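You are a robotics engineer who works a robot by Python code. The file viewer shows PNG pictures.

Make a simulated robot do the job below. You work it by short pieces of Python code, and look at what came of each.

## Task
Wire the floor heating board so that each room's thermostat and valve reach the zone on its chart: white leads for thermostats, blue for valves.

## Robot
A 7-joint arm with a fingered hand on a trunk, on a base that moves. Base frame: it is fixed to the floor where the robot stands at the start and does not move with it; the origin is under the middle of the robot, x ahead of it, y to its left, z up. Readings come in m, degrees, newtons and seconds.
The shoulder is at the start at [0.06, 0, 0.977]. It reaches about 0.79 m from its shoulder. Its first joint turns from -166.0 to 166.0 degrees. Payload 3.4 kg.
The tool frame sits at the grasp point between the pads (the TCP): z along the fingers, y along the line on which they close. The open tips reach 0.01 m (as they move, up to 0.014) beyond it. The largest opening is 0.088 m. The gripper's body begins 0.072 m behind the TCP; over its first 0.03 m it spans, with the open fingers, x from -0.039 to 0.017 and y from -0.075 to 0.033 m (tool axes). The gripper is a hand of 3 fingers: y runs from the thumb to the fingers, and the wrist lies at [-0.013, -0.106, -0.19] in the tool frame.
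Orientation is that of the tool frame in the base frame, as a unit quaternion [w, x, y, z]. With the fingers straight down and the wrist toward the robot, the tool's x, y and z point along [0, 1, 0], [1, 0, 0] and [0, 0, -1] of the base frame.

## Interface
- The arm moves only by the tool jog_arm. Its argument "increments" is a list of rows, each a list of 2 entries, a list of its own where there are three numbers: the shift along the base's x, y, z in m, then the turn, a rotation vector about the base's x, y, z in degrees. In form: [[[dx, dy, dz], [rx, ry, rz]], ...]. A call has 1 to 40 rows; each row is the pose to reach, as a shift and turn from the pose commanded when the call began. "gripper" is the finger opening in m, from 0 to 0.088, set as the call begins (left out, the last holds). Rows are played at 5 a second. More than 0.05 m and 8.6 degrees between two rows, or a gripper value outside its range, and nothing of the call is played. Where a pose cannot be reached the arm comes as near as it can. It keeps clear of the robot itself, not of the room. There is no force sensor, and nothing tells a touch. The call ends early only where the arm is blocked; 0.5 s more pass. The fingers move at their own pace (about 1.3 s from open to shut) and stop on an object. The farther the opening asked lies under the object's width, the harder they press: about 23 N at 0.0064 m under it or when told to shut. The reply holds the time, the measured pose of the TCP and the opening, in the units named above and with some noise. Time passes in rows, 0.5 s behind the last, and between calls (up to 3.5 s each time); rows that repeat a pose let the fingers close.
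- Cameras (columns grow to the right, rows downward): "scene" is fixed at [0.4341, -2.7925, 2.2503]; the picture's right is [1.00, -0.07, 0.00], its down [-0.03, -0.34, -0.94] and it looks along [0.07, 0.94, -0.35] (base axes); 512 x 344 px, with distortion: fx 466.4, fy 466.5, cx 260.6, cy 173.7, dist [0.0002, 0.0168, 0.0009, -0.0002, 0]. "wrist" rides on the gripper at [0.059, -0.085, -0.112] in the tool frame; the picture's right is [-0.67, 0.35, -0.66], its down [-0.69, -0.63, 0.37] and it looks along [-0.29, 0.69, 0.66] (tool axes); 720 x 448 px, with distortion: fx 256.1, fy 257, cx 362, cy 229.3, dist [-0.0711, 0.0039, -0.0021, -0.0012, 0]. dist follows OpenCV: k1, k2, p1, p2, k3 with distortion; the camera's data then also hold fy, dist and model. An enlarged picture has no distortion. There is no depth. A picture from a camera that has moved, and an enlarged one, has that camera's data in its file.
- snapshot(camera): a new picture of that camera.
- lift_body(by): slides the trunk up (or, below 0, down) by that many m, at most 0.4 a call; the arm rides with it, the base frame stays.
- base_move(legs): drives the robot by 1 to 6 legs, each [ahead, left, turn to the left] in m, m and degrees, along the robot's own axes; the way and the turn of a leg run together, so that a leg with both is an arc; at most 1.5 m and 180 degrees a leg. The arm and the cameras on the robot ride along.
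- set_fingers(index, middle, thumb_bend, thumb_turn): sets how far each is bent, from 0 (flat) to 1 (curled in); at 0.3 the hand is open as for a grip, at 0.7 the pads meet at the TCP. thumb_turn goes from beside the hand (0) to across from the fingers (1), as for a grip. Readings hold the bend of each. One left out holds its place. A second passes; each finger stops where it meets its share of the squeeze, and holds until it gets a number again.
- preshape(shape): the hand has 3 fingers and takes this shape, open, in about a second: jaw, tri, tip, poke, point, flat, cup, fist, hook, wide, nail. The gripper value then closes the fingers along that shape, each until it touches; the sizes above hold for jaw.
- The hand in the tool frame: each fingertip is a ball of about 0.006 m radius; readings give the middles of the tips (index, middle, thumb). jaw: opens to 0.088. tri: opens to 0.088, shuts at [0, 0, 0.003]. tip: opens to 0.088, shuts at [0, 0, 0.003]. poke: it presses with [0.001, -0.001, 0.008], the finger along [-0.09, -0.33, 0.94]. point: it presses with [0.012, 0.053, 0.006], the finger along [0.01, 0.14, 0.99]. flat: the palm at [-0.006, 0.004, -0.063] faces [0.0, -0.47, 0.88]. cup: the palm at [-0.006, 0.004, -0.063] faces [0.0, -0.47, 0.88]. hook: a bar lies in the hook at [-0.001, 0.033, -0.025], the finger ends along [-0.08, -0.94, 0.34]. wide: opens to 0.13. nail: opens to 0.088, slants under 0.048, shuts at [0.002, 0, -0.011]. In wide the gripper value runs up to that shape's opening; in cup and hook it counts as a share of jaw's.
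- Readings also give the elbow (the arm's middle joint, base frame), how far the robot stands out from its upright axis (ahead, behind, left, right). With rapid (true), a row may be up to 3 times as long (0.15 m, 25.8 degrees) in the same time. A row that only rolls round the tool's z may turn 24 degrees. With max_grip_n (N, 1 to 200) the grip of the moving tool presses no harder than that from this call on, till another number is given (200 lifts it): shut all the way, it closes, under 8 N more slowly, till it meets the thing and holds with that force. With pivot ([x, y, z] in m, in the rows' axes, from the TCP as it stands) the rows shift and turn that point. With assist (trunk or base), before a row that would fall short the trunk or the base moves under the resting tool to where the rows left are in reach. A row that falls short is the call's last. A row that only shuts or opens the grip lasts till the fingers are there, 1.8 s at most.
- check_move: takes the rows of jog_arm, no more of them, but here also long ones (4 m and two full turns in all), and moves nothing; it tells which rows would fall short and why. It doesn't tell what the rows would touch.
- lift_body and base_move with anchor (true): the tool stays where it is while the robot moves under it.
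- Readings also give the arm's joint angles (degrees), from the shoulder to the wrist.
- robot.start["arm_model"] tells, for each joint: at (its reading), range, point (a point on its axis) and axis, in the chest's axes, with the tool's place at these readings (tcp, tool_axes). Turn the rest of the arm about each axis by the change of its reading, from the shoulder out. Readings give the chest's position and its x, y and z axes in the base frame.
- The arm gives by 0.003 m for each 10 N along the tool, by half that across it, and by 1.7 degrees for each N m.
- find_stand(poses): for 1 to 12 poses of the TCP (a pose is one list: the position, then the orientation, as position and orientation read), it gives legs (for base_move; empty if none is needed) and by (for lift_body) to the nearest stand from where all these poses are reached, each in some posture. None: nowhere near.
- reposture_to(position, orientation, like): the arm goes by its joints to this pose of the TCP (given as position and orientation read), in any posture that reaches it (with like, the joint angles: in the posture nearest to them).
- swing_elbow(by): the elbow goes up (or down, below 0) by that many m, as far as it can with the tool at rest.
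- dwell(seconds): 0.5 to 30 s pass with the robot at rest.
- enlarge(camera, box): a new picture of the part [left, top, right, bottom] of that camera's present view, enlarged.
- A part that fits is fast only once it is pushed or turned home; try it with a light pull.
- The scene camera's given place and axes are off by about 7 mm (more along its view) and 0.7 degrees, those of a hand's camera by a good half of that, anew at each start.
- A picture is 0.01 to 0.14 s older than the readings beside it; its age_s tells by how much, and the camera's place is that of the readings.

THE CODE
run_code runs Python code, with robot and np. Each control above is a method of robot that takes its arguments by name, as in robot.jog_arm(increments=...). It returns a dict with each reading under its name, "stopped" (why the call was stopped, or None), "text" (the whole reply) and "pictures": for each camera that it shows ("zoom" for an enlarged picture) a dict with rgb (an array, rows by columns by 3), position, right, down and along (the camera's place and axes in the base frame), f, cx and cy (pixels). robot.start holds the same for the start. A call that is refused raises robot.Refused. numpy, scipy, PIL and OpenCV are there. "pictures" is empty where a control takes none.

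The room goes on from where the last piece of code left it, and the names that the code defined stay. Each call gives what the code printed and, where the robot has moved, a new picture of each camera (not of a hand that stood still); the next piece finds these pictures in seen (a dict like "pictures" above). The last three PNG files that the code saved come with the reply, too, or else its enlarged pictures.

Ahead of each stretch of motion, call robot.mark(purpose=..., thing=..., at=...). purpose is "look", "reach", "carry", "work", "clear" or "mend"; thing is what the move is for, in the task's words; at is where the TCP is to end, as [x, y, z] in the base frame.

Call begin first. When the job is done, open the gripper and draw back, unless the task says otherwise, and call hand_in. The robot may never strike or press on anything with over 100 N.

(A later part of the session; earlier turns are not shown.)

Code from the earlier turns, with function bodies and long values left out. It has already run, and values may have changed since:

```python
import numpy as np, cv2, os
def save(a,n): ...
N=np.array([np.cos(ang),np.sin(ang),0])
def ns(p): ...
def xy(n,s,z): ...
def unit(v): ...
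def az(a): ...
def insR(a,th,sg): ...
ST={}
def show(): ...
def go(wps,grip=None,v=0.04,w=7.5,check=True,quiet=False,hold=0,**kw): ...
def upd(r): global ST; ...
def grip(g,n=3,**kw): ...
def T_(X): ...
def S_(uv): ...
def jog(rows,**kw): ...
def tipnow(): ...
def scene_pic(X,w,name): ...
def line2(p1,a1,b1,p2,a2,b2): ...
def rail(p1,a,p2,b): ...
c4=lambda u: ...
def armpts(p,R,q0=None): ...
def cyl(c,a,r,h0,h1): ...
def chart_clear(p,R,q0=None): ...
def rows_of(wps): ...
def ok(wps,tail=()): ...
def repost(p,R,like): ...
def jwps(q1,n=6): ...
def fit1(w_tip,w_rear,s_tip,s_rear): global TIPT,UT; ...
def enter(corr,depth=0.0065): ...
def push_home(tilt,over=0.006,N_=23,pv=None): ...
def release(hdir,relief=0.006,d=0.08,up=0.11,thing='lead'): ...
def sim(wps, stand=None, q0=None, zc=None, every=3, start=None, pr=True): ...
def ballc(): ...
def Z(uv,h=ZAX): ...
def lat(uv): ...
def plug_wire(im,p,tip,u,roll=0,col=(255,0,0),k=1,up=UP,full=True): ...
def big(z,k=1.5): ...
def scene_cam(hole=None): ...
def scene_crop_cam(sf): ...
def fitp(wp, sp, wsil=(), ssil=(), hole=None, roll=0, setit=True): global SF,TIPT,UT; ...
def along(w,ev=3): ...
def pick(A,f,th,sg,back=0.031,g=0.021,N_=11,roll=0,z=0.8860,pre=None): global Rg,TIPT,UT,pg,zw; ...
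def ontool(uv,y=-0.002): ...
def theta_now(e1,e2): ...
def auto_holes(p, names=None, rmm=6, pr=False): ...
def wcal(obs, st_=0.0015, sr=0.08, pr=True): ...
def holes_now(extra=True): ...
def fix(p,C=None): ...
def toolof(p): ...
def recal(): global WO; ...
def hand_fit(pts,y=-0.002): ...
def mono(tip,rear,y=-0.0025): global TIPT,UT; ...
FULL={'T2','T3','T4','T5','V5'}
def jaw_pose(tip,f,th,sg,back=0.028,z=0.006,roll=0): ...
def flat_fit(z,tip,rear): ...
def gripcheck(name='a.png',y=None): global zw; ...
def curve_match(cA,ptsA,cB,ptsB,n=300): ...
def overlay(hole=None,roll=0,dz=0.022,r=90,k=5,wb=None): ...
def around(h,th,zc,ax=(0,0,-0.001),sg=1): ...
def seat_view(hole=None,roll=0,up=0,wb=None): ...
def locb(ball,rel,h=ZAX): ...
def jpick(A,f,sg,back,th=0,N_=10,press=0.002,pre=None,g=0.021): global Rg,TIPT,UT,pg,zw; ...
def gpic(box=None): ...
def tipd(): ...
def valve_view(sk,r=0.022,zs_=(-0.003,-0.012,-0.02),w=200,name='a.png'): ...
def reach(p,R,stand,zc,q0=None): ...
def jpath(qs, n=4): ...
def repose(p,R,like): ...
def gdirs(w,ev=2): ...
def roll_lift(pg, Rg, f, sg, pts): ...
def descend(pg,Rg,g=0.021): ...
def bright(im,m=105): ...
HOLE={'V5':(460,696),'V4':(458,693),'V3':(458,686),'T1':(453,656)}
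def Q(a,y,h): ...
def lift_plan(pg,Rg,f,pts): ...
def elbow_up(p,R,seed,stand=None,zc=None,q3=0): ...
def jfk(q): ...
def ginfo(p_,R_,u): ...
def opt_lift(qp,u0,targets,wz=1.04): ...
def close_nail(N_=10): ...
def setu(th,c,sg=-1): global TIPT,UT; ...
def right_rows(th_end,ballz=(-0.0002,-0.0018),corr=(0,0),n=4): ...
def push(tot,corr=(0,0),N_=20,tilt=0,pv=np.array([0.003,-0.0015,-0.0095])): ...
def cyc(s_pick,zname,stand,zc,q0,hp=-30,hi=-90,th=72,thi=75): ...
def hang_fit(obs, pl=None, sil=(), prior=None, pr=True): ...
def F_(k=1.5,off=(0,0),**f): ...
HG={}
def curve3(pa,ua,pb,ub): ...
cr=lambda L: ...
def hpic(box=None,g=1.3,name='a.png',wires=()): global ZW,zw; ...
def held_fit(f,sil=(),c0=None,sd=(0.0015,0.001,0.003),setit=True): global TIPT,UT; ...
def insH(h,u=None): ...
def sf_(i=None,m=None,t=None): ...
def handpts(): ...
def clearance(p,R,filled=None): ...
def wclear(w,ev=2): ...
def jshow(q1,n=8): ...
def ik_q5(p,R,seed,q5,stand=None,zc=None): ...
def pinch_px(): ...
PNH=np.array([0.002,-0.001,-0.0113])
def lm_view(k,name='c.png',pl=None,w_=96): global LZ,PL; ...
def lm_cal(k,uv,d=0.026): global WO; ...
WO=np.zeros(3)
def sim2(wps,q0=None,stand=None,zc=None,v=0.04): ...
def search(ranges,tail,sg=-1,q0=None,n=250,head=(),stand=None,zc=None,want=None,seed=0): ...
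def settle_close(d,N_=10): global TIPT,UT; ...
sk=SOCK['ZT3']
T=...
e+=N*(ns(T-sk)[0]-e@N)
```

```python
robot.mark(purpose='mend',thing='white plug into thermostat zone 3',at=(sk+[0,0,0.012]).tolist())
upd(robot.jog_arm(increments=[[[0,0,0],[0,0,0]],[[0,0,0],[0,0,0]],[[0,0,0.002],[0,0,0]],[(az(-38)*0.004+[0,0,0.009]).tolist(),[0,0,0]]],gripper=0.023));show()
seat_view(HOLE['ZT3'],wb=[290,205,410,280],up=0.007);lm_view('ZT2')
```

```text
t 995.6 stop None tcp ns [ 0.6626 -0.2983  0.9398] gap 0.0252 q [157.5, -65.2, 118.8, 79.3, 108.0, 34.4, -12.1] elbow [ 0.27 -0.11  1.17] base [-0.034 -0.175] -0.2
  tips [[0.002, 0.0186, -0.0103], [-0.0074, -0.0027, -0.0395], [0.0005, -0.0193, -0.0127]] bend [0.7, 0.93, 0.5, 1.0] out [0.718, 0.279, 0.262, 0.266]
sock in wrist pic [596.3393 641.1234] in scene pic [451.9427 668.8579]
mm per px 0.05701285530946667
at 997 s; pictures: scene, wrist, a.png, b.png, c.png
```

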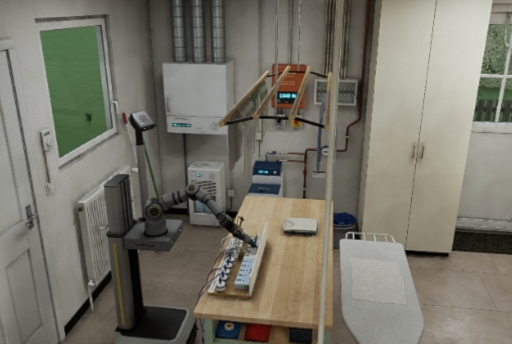

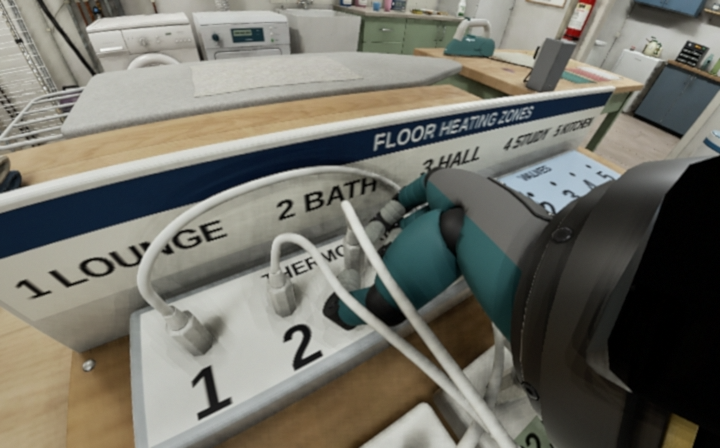

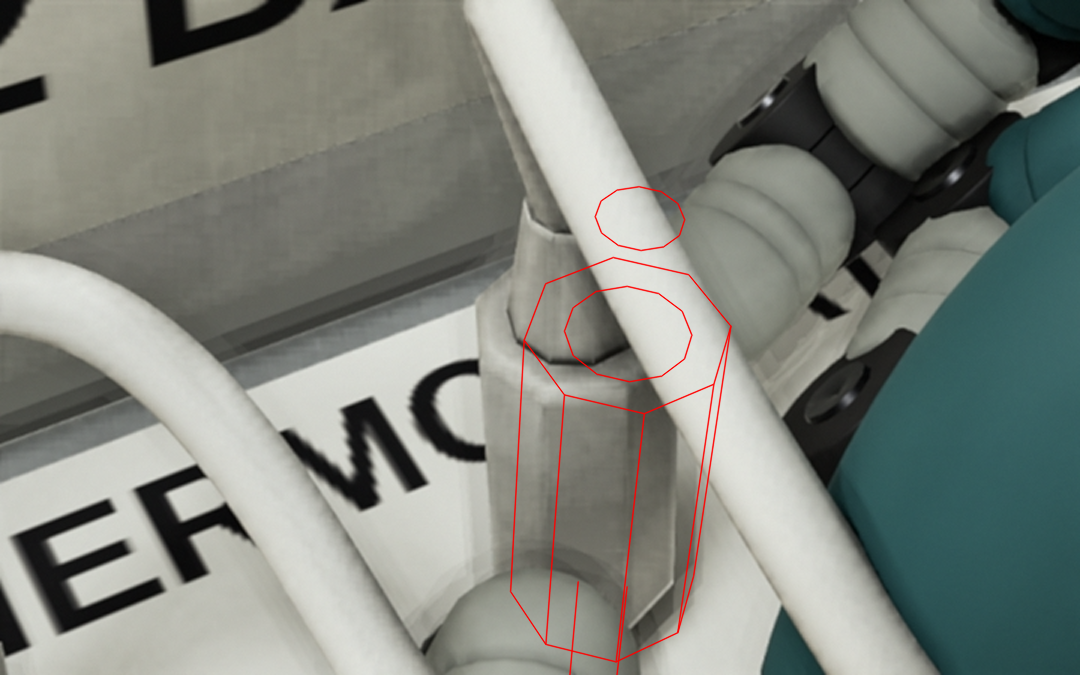

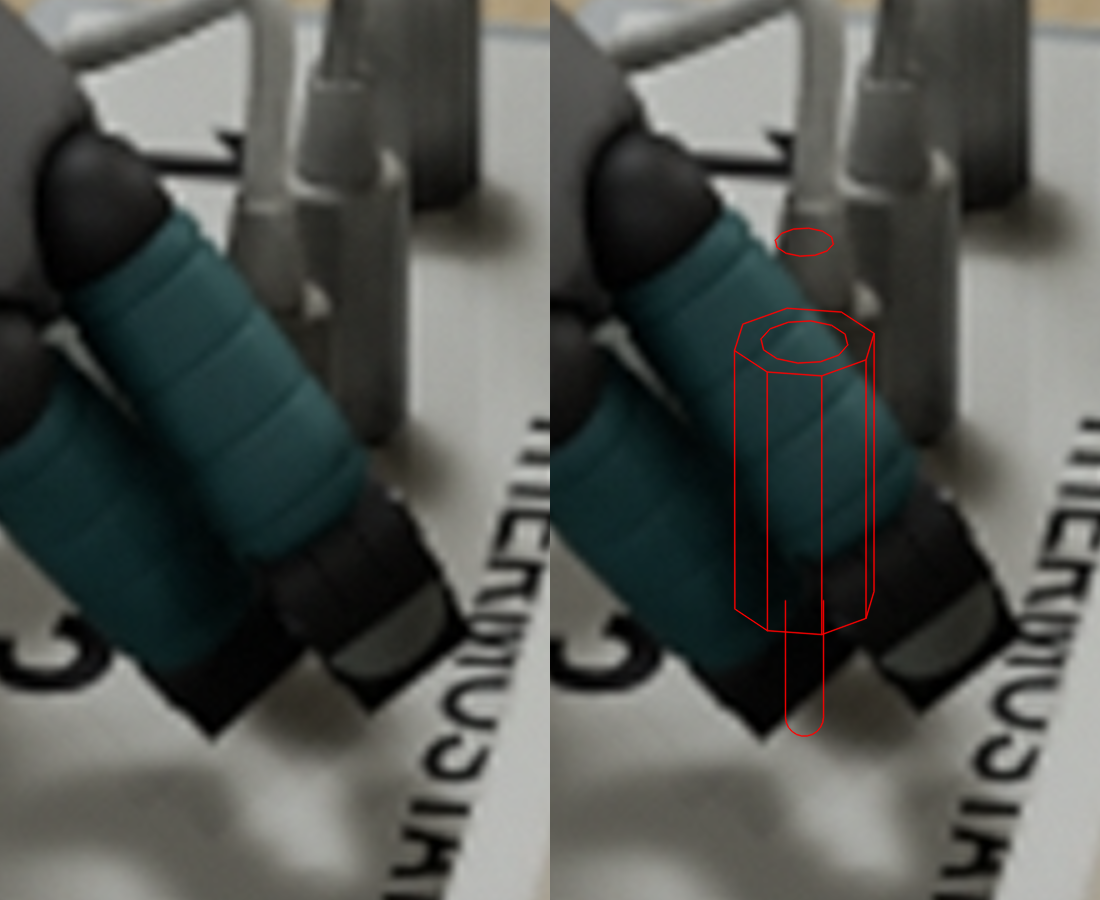

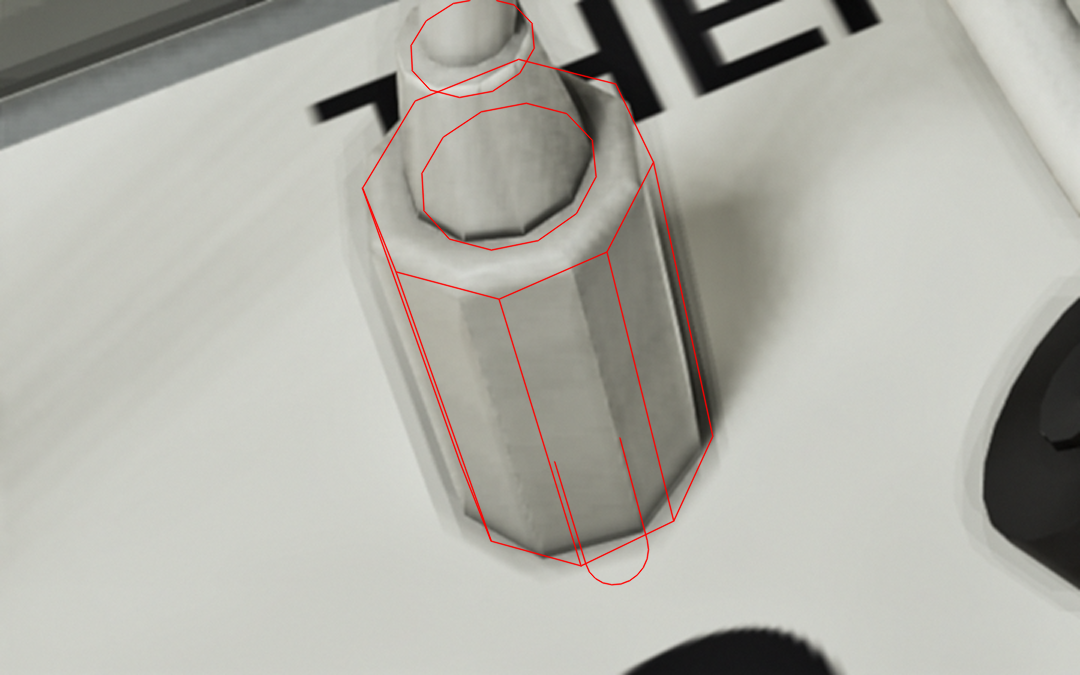

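```python
lm_cal('ZT2',(498,163))
T,u=fitp(dict(rel=(563,203),rear=(572,315)),dict(rel=(466,200),rear=(467,303)),wsil=[[(476,305),(490,540),(677,440),(672,585)]],hole=HOLE['ZT3'],setit=False)
C=T-u*0.0265;print('C tool',T_(C),'at face',(ns(T-u*(T-sk)[2]/u[2]-sk)*1e3).round(1))
d=(C-u*0.003)-(ST['p']+ST['R']@np.array([0.0025,-0.0015,-0.0108]));print(ns(d)*1e3)
jog([d*0.6,d]);hpic([290,205,410,280],g=1.0);print(pinch_px())
```

```text
WO += [-0.56 -0.25 -0.38]
res [ 0.  -0.7  3.6 -0.1  1.3  0.4  0.6  0.5 -1.3 -3.2  1.4  2.1 -0.4 -0.2]
u ns [-0.0181 -0.0761 -0.9969] u tool [-0.6814  0.0733  0.7282] th 46.9 tip tool [-12.5  -0.8   7.6] tip-sock [-0.3  0.1 -4.4] sd [1.04 0.58 0.26]
C tool [  5.6  -2.8 -11.7] at face [-0.2  0.4  0. ]
[0.6831 2.2737 5.697 ]
t 1001.1 stop None tcp ns [ 0.6616 -0.2986  0.9443] gap 0.0252 q [157.2, -64.8, 118.4, 79.1, 106.9, 34.4, -10.8] elbow [ 0.26 -0.11  1.17] base [-0.034 -0.175] -0.2
  tips [[0.002, 0.0186, -0.0103], [-0.0074, -0.0027, -0.0395], [0.0005, -0.0193, -0.0127]] bend [0.7, 0.93, 0.5, 1.0] out [0.719, 0.279, 0.262, 0.266]
[[711.0, 278.0], [546.0, 693.0]]
at 1001 s; pictures: scene, wrist, b.png, a.png
```

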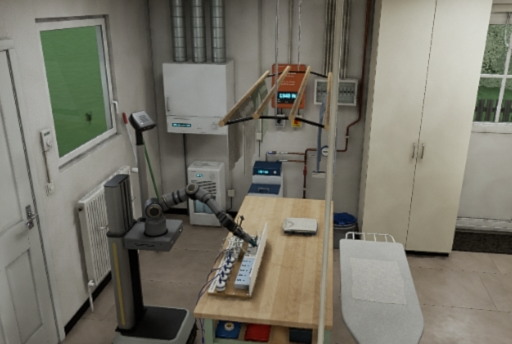

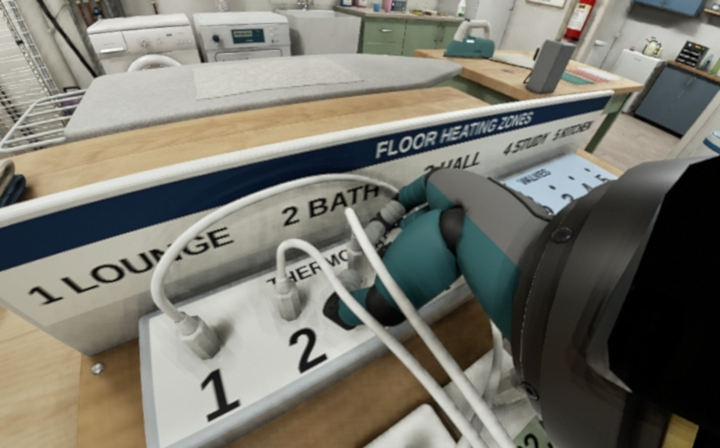

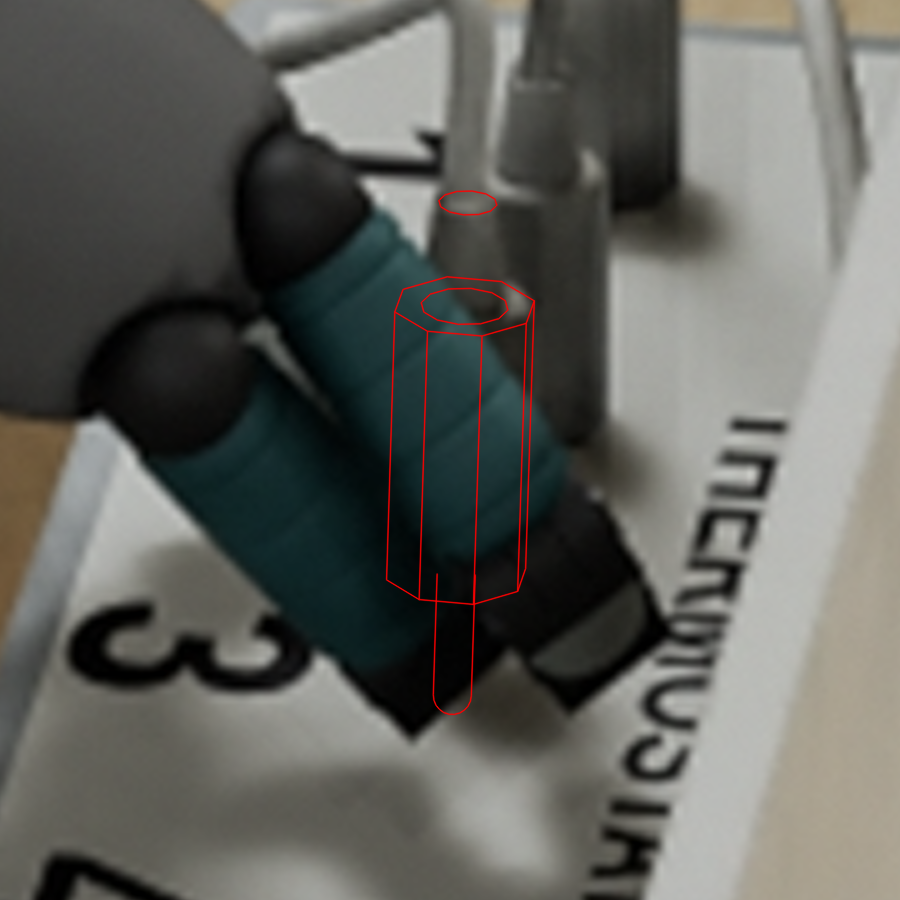

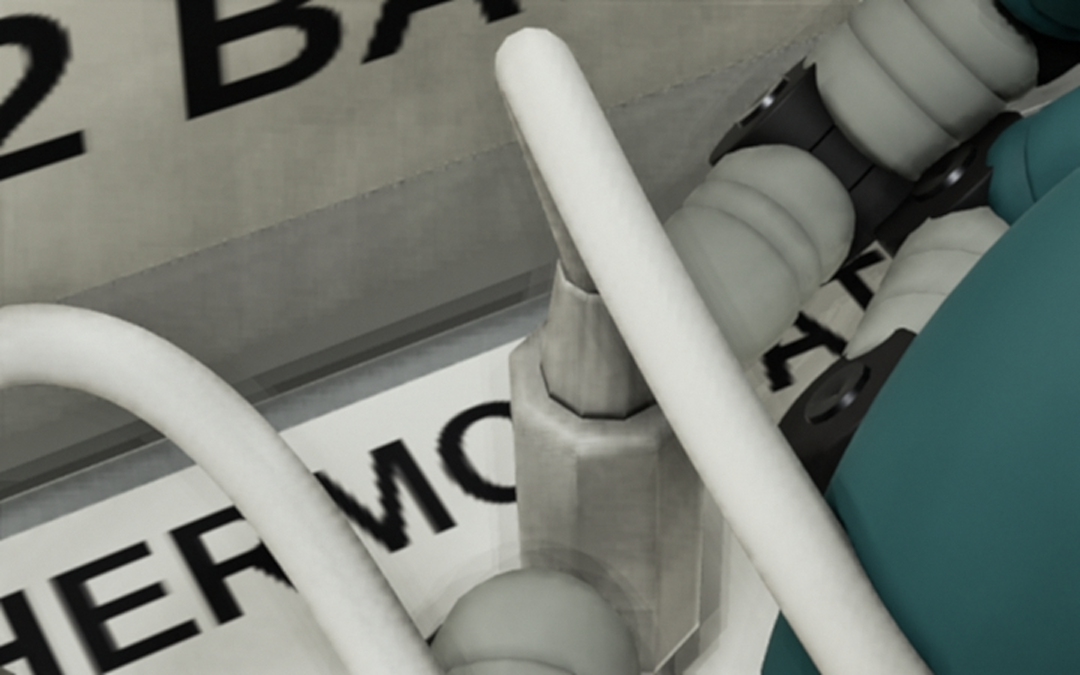

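```python
d=ST['R']@unit([0.73,0,0.68])*0.0005
upd(robot.jog_arm(increments=[[d.tolist(),[0,0,0]]],gripper=0.0,max_grip_n=11));grip(0.0,1);print(tipd())
robot.mark(purpose='work',thing='white plug into thermostat zone 3',at=(sk+[0,0,0.008]).tolist())
jog([xy(-0.0003,-0.001,-0.0005),xy(-0.0005,-0.0019,-0.0015),xy(-0.0005,-0.0019,-0.003)]);print(tipd())
seat_view(HOLE['ZT3'],wb=[290,205,410,280],up=0.007);lm_view('ZT2')
```

```text
t 1006.9 stop None tcp ns [ 0.6619 -0.2983  0.944 ] gap 0.0078 q [157.2, -64.9, 118.4, 79.1, 106.9, 34.4, -10.8] elbow [ 0.26 -0.11  1.17] base [-0.034 -0.175] -0.2
  tips [[0.0036, 0.0096, -0.0096], [-0.0067, -0.0023, -0.0476], [0.0022, -0.0121, -0.0121]] bend [0.74, 0.99, 0.5, 1.0] out [0.719, 0.279, 0.262, 0.266]
21.699999999999996
t 1007.9 stop None tcp ns [ 0.6606 -0.2999  0.9439] gap 0.0078 q [157.5, -65.0, 118.5, 79.2, 107.5, 34.6, -11.5] elbow [ 0.26 -0.11  1.17] base [-0.034 -0.175] -0.2
  tips [[0.0043, 0.0081, -0.0091], [-0.007, -0.0029, -0.0486], [0.003, -0.0112, -0.0124]] bend [0.74, 1.0, 0.5, 1.0] out [0.718, 0.279, 0.262, 0.266]
19.299999999999997
sock in wrist pic [560.0388 660.8331] in scene pic [451.9427 668.8579]
mm per px 0.05835515544577749
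at 1009 s; pictures: scene, wrist, a.png, b.png, c.png
```

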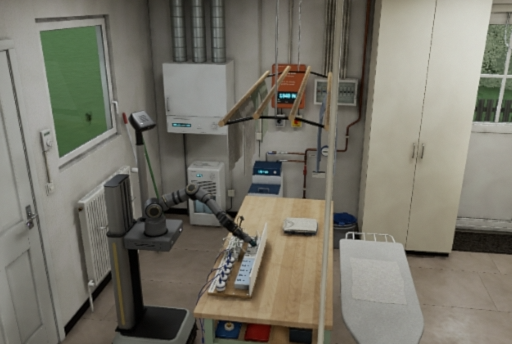

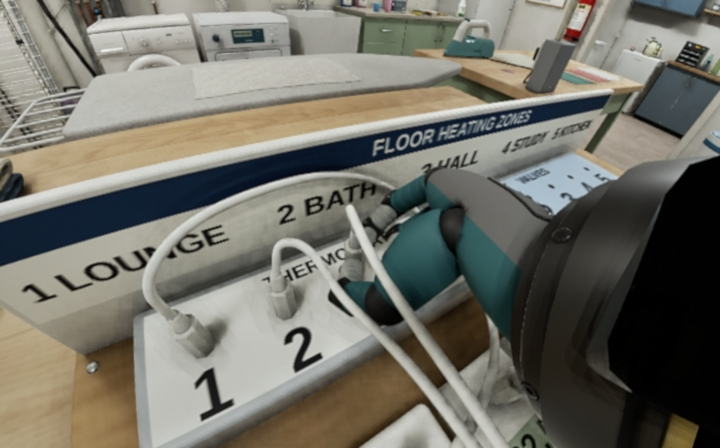

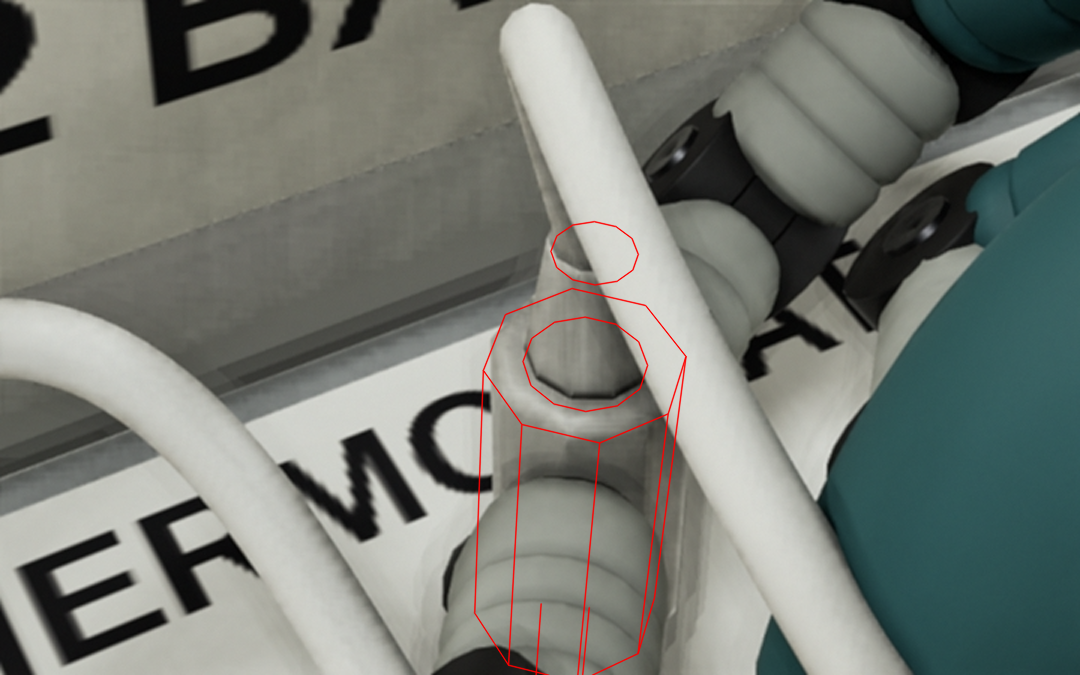

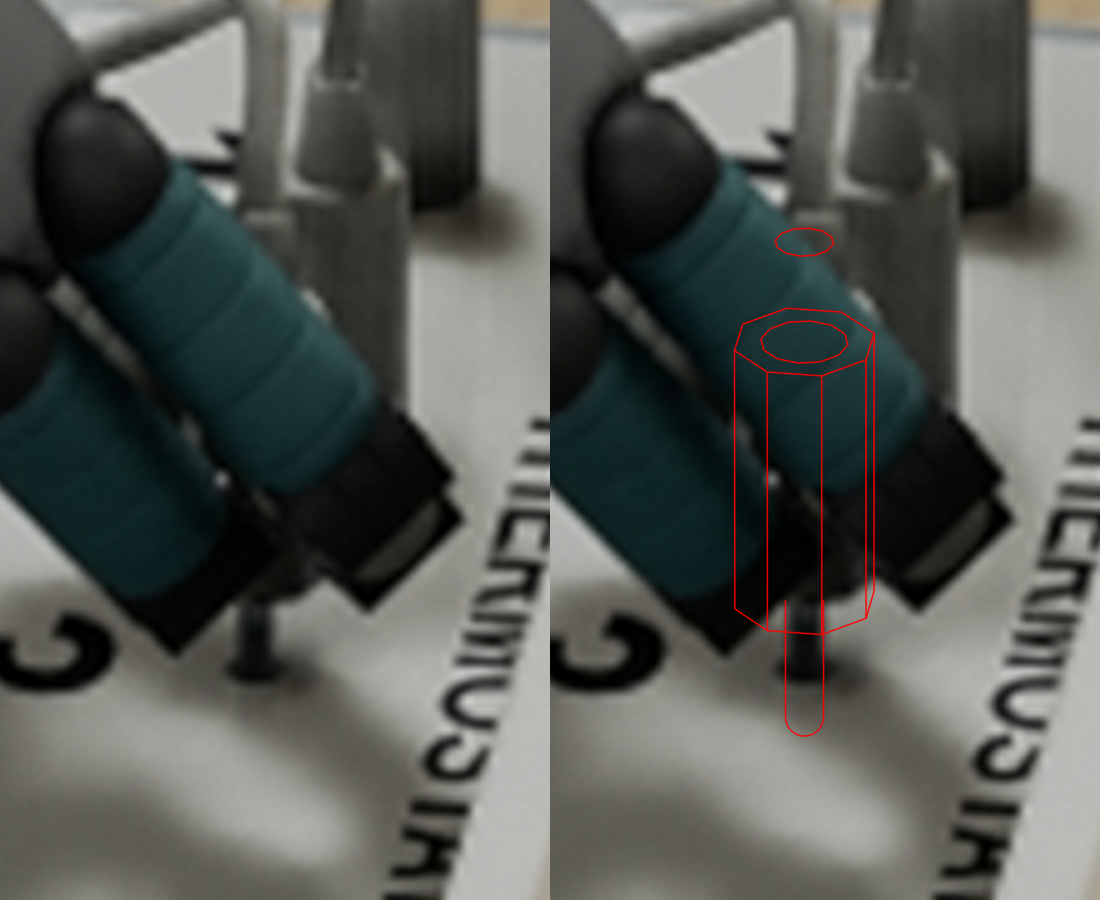

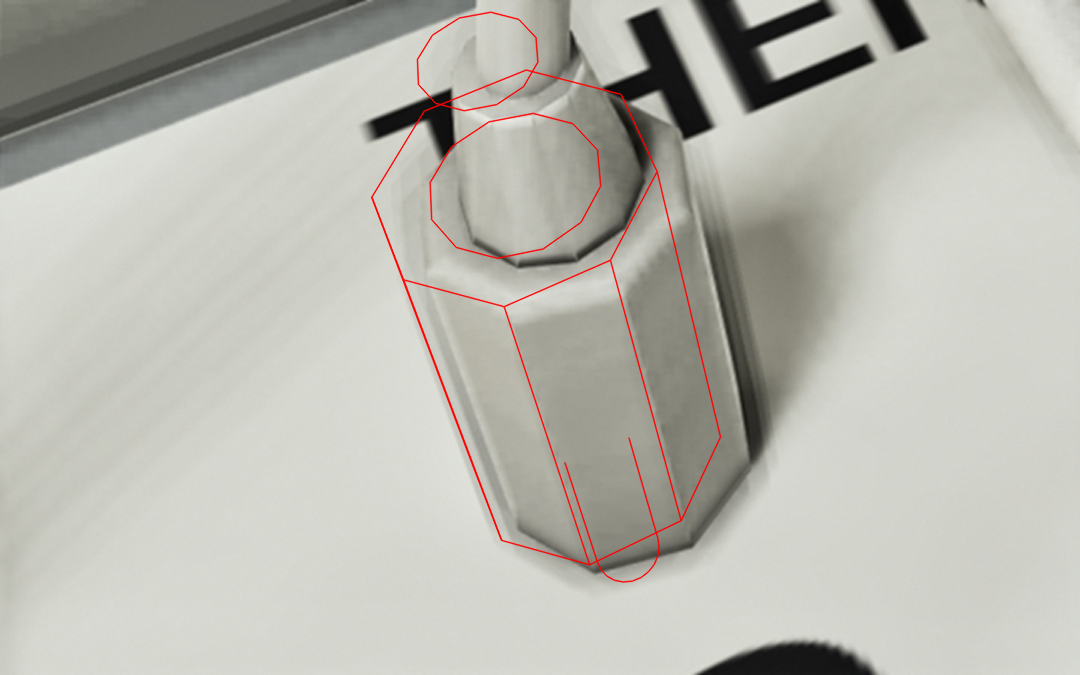

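```python
push(0.0105,(0.3,0.2),22);print(tipd());seat_view(HOLE['ZT3'],wb=[290,205,410,280]);lm_view('ZT2')
```

```text
t 1014.3 stop None tcp ns [ 0.6618 -0.3018  0.9359] gap 0.0066 q [157.9, -65.9, 119.0, 78.9, 108.9, 34.1, -12.5] elbow [ 0.27 -0.11  1.17] base [-0.034 -0.175] -0.2
  tips [[0.0029, 0.0077, -0.01], [-0.0074, -0.0017, -0.0504], [0.003, -0.0112, -0.0124]] bend [0.74, 1.0, 0.5, 1.0] out [0.716, 0.279, 0.262, 0.266]
moved [ 1.2 -1.9 -8. ]
18.9
sock in wrist pic [550.1832 621.3594] in scene pic [451.9427 668.8579]
mm per px 0.055923897846653
at 1016 s; pictures: scene, wrist, a.png, b.png, c.png
```

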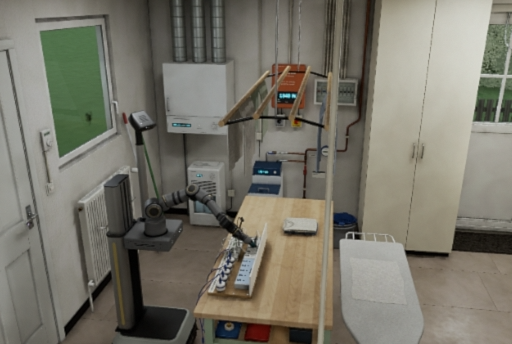

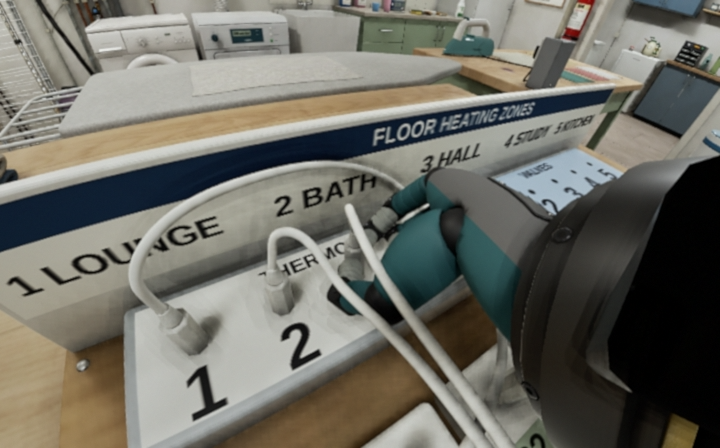

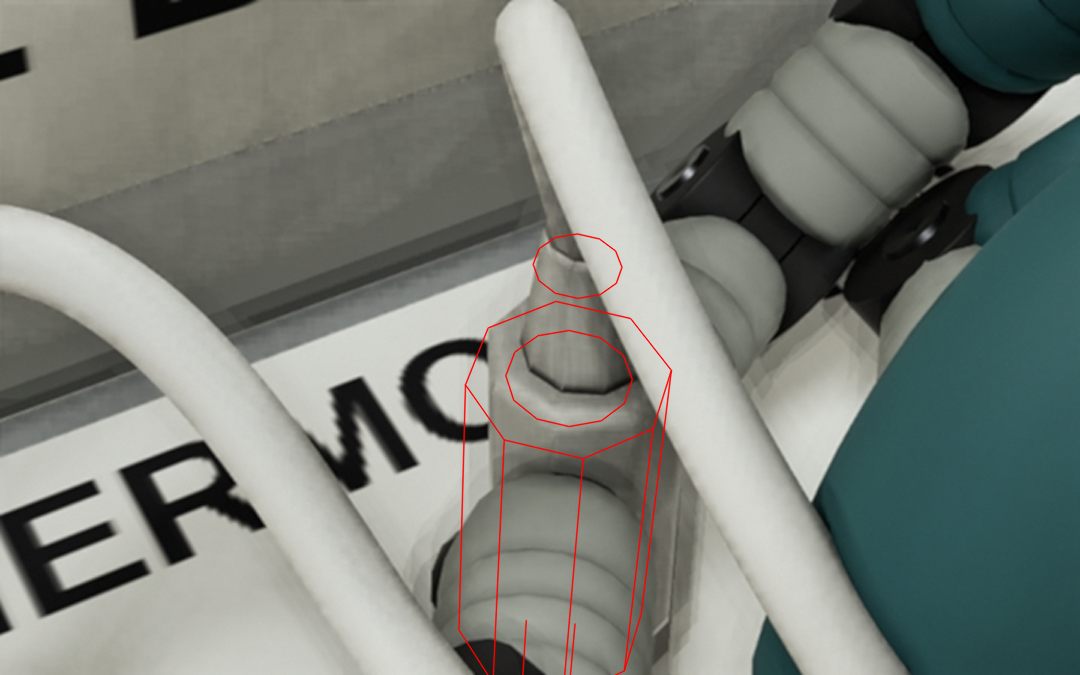

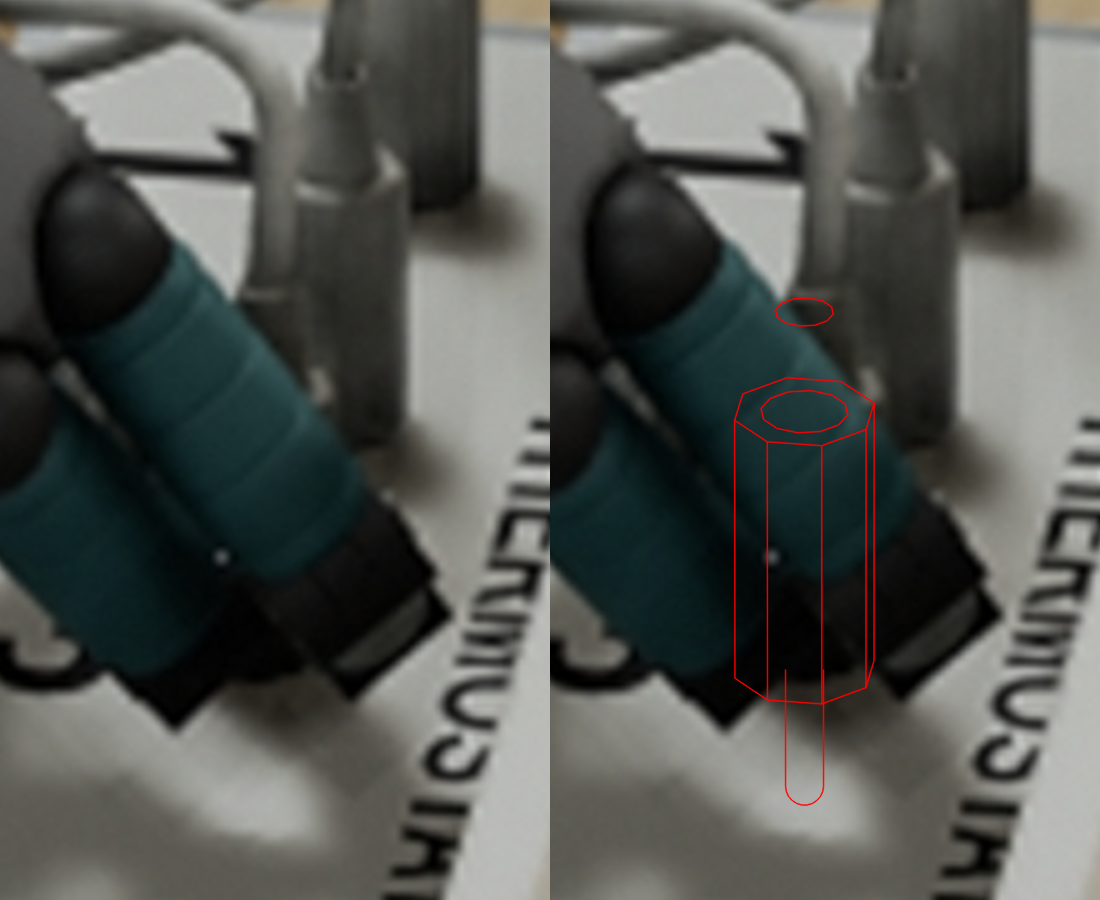

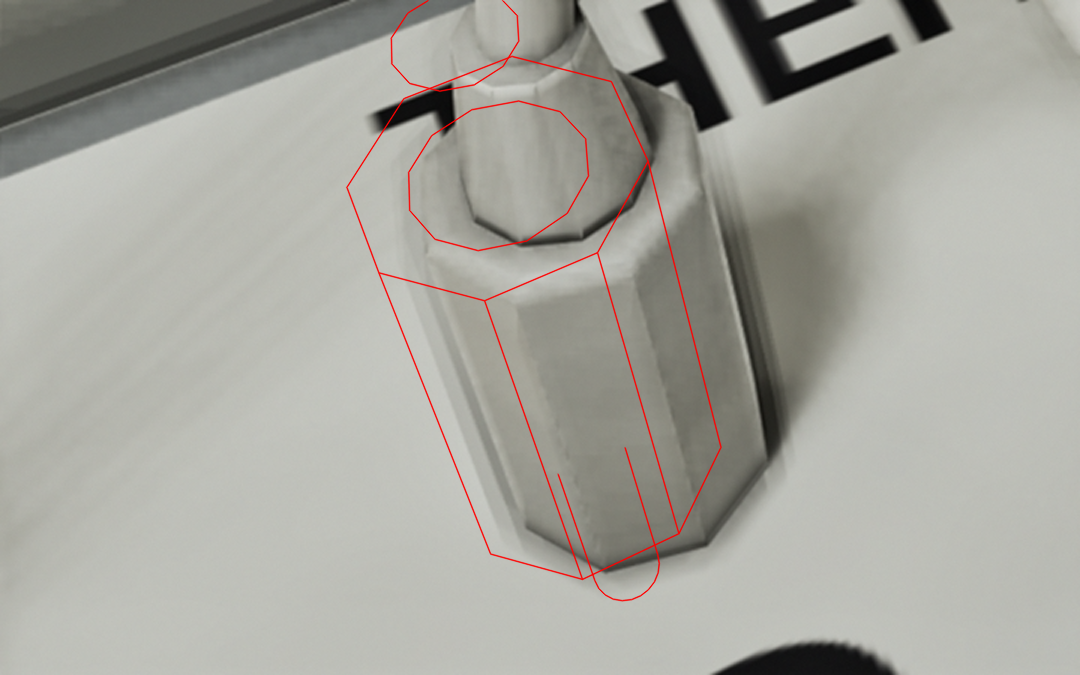

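```python
jog([xy(-0.0003,0,-0.0015),xy(-0.0005,0,-0.003),xy(-0.0005,0,-0.004)]);print(tipd());seat_view(HOLE['ZT3'],wb=[290,205,410,280])
```

```text
t 1020.1 stop None tcp ns [ 0.6602 -0.3     0.9322] gap 0.0066 q [157.9, -66.2, 119.2, 79.0, 109.8, 33.9, -13.3] elbow [ 0.26 -0.11  1.17] base [-0.034 -0.175] -0.2
  tips [[0.0029, 0.0077, -0.01], [-0.0074, -0.0017, -0.0504], [0.003, -0.0112, -0.0124]] bend [0.74, 1.0, 0.5, 1.0] out [0.716, 0.279, 0.262, 0.266]
18.9
sock in wrist pic [563.5615 562.312 ] in scene pic [451.9427 668.8579]
at 1020 s; pictures: scene, wrist, a.png, b.png
```

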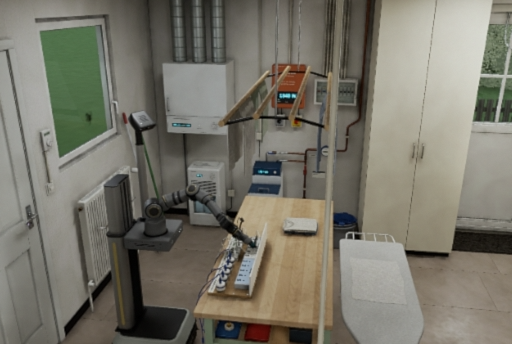

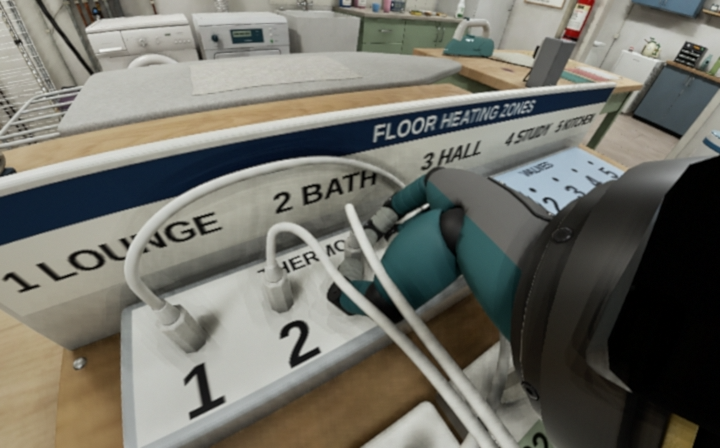

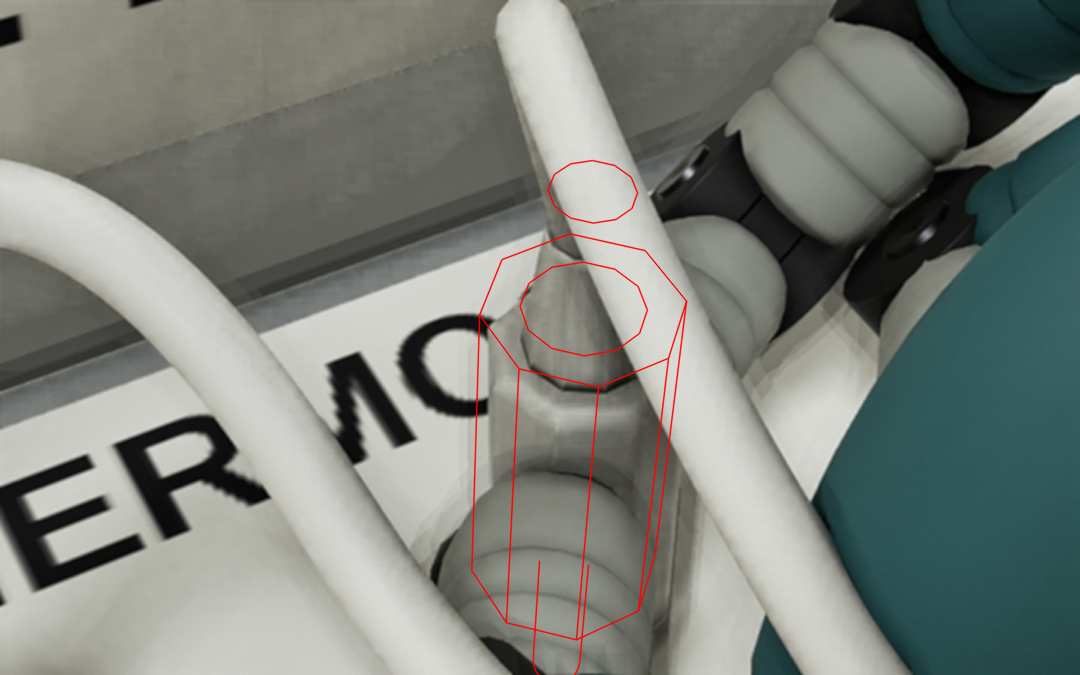

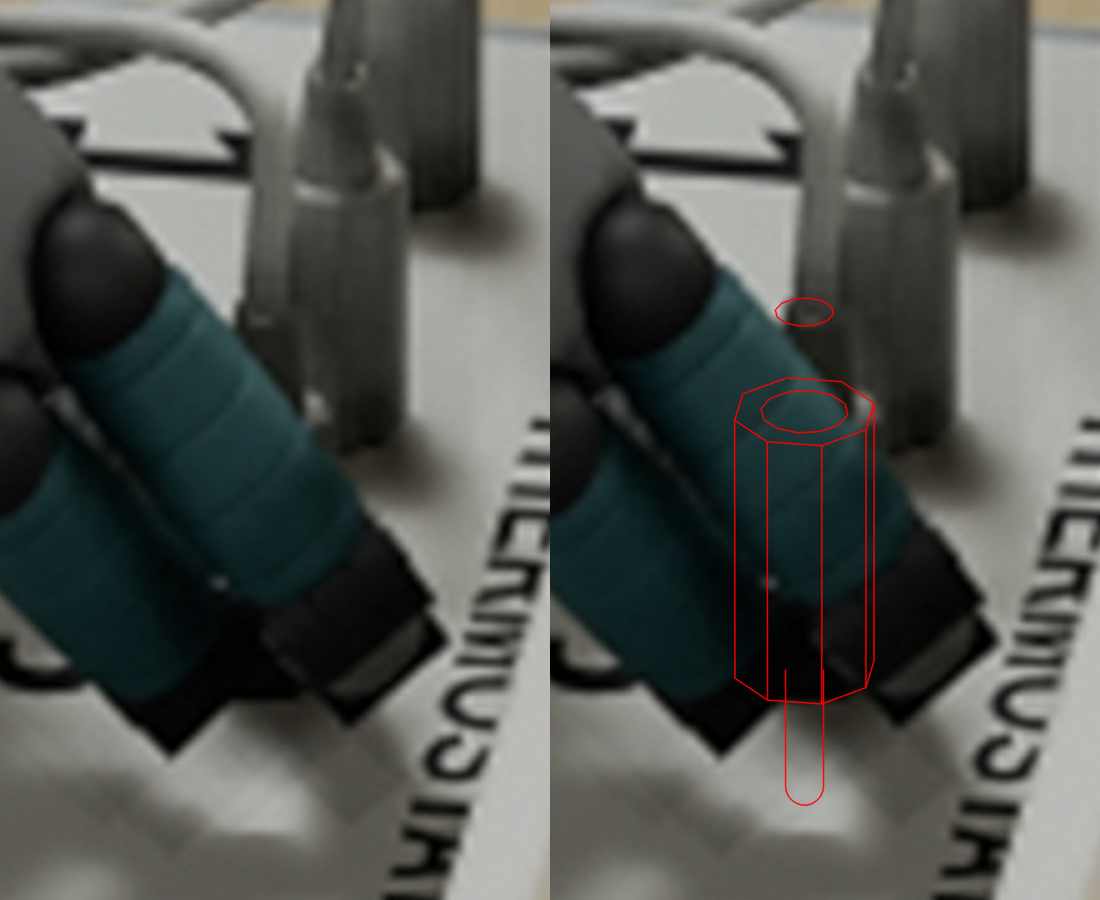

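```python
FULL.add('ZT3')
R0_=ST['R'];p0=ST['p'].copy()
robot.mark(purpose='clear',thing='white lead from the HALL thermostat',at=xy(0.53,-0.36,1.09).tolist())
upd(robot.jog_arm(increments=[[[0,0,0.004],[0,0,0]],[[0,0,0.0058],[0,0,0]]],gripper=0.021))
WO=np.zeros(3)
go([(ST['p']+az(-45)*0.020+[0,0,0.018],R0_),(xy(0.61,-0.35,1.02),R0_),(xy(0.53,-0.36,1.09),insR(-35,56,-1))],v=0.035)
s=scene_pic(xy(0.58,-0.3,0.95),70,'b.png');save(big(ST['w'],2),'a.png')
q1=[57,-9,35,136,126,-14,-64];jshow(q1)
```

```text
t 1023.5 stop None tcp ns [ 0.53   -0.3572  1.0922] gap 0.0217 q [140.7, -43.2, 91.8, 101.4, 84.3, 47.0, -10.0] elbow [ 0.19 -0.09  1.27] base [-0.034 -0.175] -0.2
  tips [[0.0017, 0.0164, -0.0099], [-0.0073, -0.0027, -0.0393], [0.0018, -0.0162, -0.0105]] bend [0.71, 0.93, 0.5, 1.0] out [0.586, 0.279, 0.262, 0.266]
  err mm [-0.   2.8  2.2] deg [ 0.22 -0.22 -0.05] rows 9
[ 0.533 -0.346  1.141] lowest over table 1.141 max n 0.546
[ 0.525 -0.343  1.178] lowest over table 1.177 max n 0.533
[ 0.512 -0.346  1.199] lowest over table 1.194 max n 0.513
[ 0.495 -0.355  1.199] lowest over table 1.194 max n 0.495
[ 0.477 -0.364  1.178] lowest over table 1.174 max n 0.477
[ 0.457 -0.368  1.136] lowest over table 1.136 max n 0.457
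[ 0.433 -0.363  1.08 ] lowest over table 1.08 max n 0.433
[ 0.4   -0.348  1.017] lowest over table None max n 0.404
at 1024 s; pictures: scene, wrist, b.png, a.png
```

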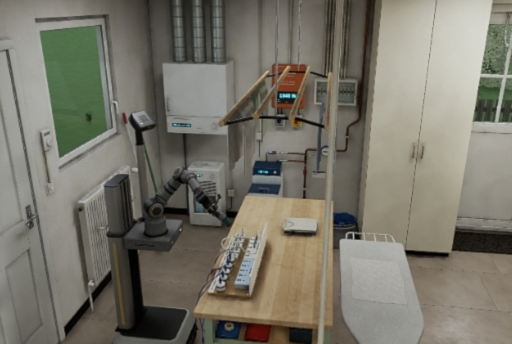

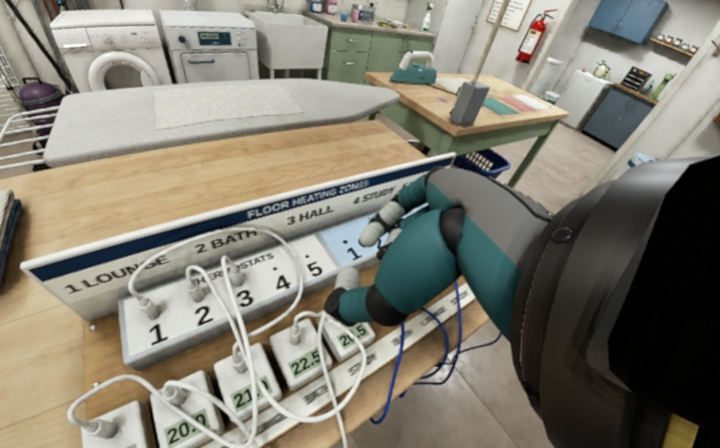

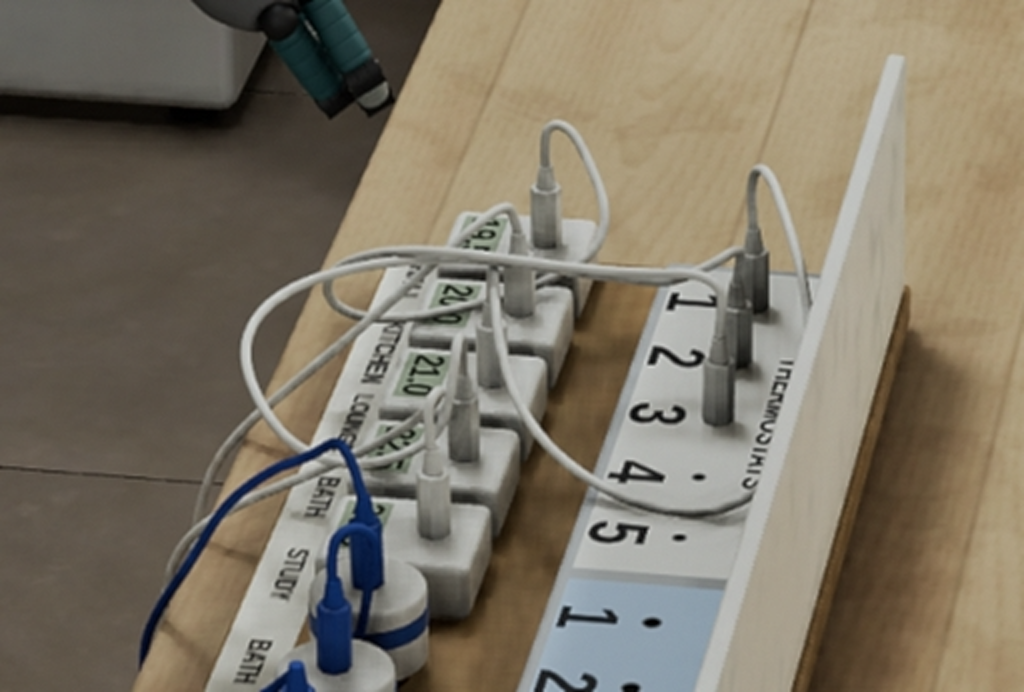

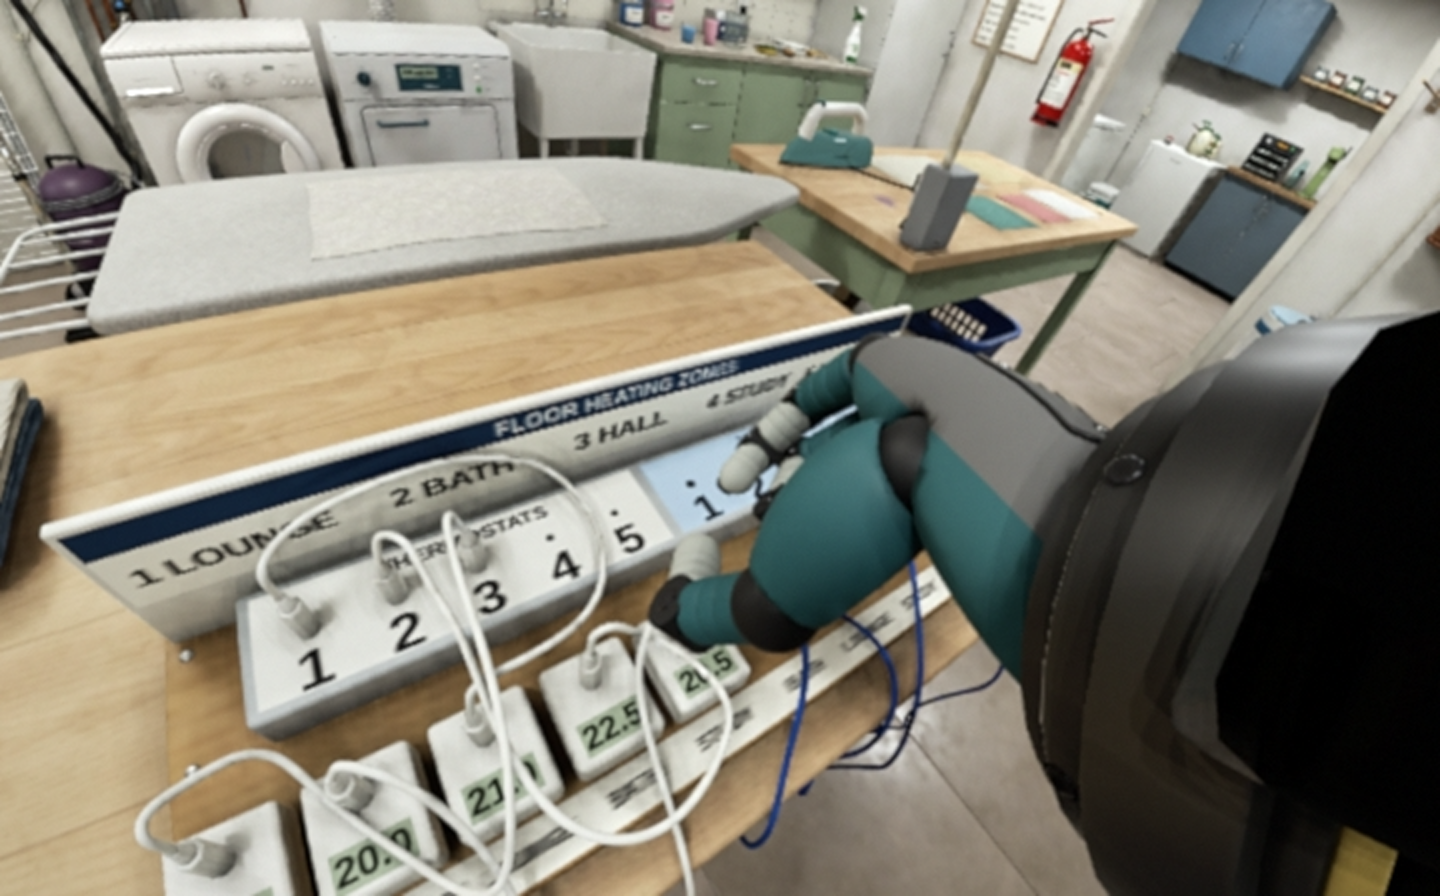

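```python
C,u=HG['T5'];Rg=insR(-30,58,-1);pg=C-u*0.002-Rg@PNH;pre=pg+az(-20)*0.038+[0,0,0.012]
robot.mark(purpose='reach',thing='free plug of the white lead from the STUDY thermostat',at=pg.tolist())
repose(xy(0.40,-0.35,1.03),insR(-12,60,-1),[57,-9,35,136,126,-14,-64])
w=[(xy(0.39,-0.355,0.88),insR(-31,59,-1)),(pre+xy(-0.02,0,0.05),Rg),(pre,Rg)]
r=sim2(w);print(r);assert r['margin']>2 and r['err']<0.001
go(w,grip=0.024)
save(big(ST['w'],2),'b.png');hpic([230,165,430,290],wires=[HG['T5']]);
```

```text
t 1027.0 stop None tcp ns [ 0.4    -0.3503  1.0314] gap 0.0217 q [52.9, -10.5, 30.4, 135.1, 132.3, -15.3, -70.7] elbow [ 0.03 -0.15  1.34] base [-0.034 -0.175] -0.2
  tips [[0.0017, 0.0164, -0.0099], [-0.0073, -0.0027, -0.0393], [0.0018, -0.0162, -0.0105]] bend [0.71, 0.93, 0.5, 1.0] out [0.443, 0.279, 0.262, 0.266]
{'q': [57.0, 86.0, 25.0, 103.0, -4.0, -48.0, 10.0], 'err': np.float64(0.0), 'margin': 5, 'jump': 62, 'travel': 510}
t 1030.4 stop None tcp ns [ 0.4311 -0.3388  0.6297] gap 0.0232 q [51.3, 82.6, 20.4, 103.8, -3.2, -48.0, 17.3] elbow [ 0.2  -0.37  1.08] base [-0.034 -0.175] -0.2
  tips [[0.0021, 0.0184, -0.0101], [-0.0073, -0.0027, -0.0393], [0.0008, -0.0191, -0.0107]] bend [0.7, 0.93, 0.5, 1.0] out [0.483, 0.279, 0.262, 0.271]
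  err mm [-1.   0.5 -2. ] deg [0.22 0.37 0.12] rows 13
at 1031 s; pictures: scene, wrist, b.png, a.png
```

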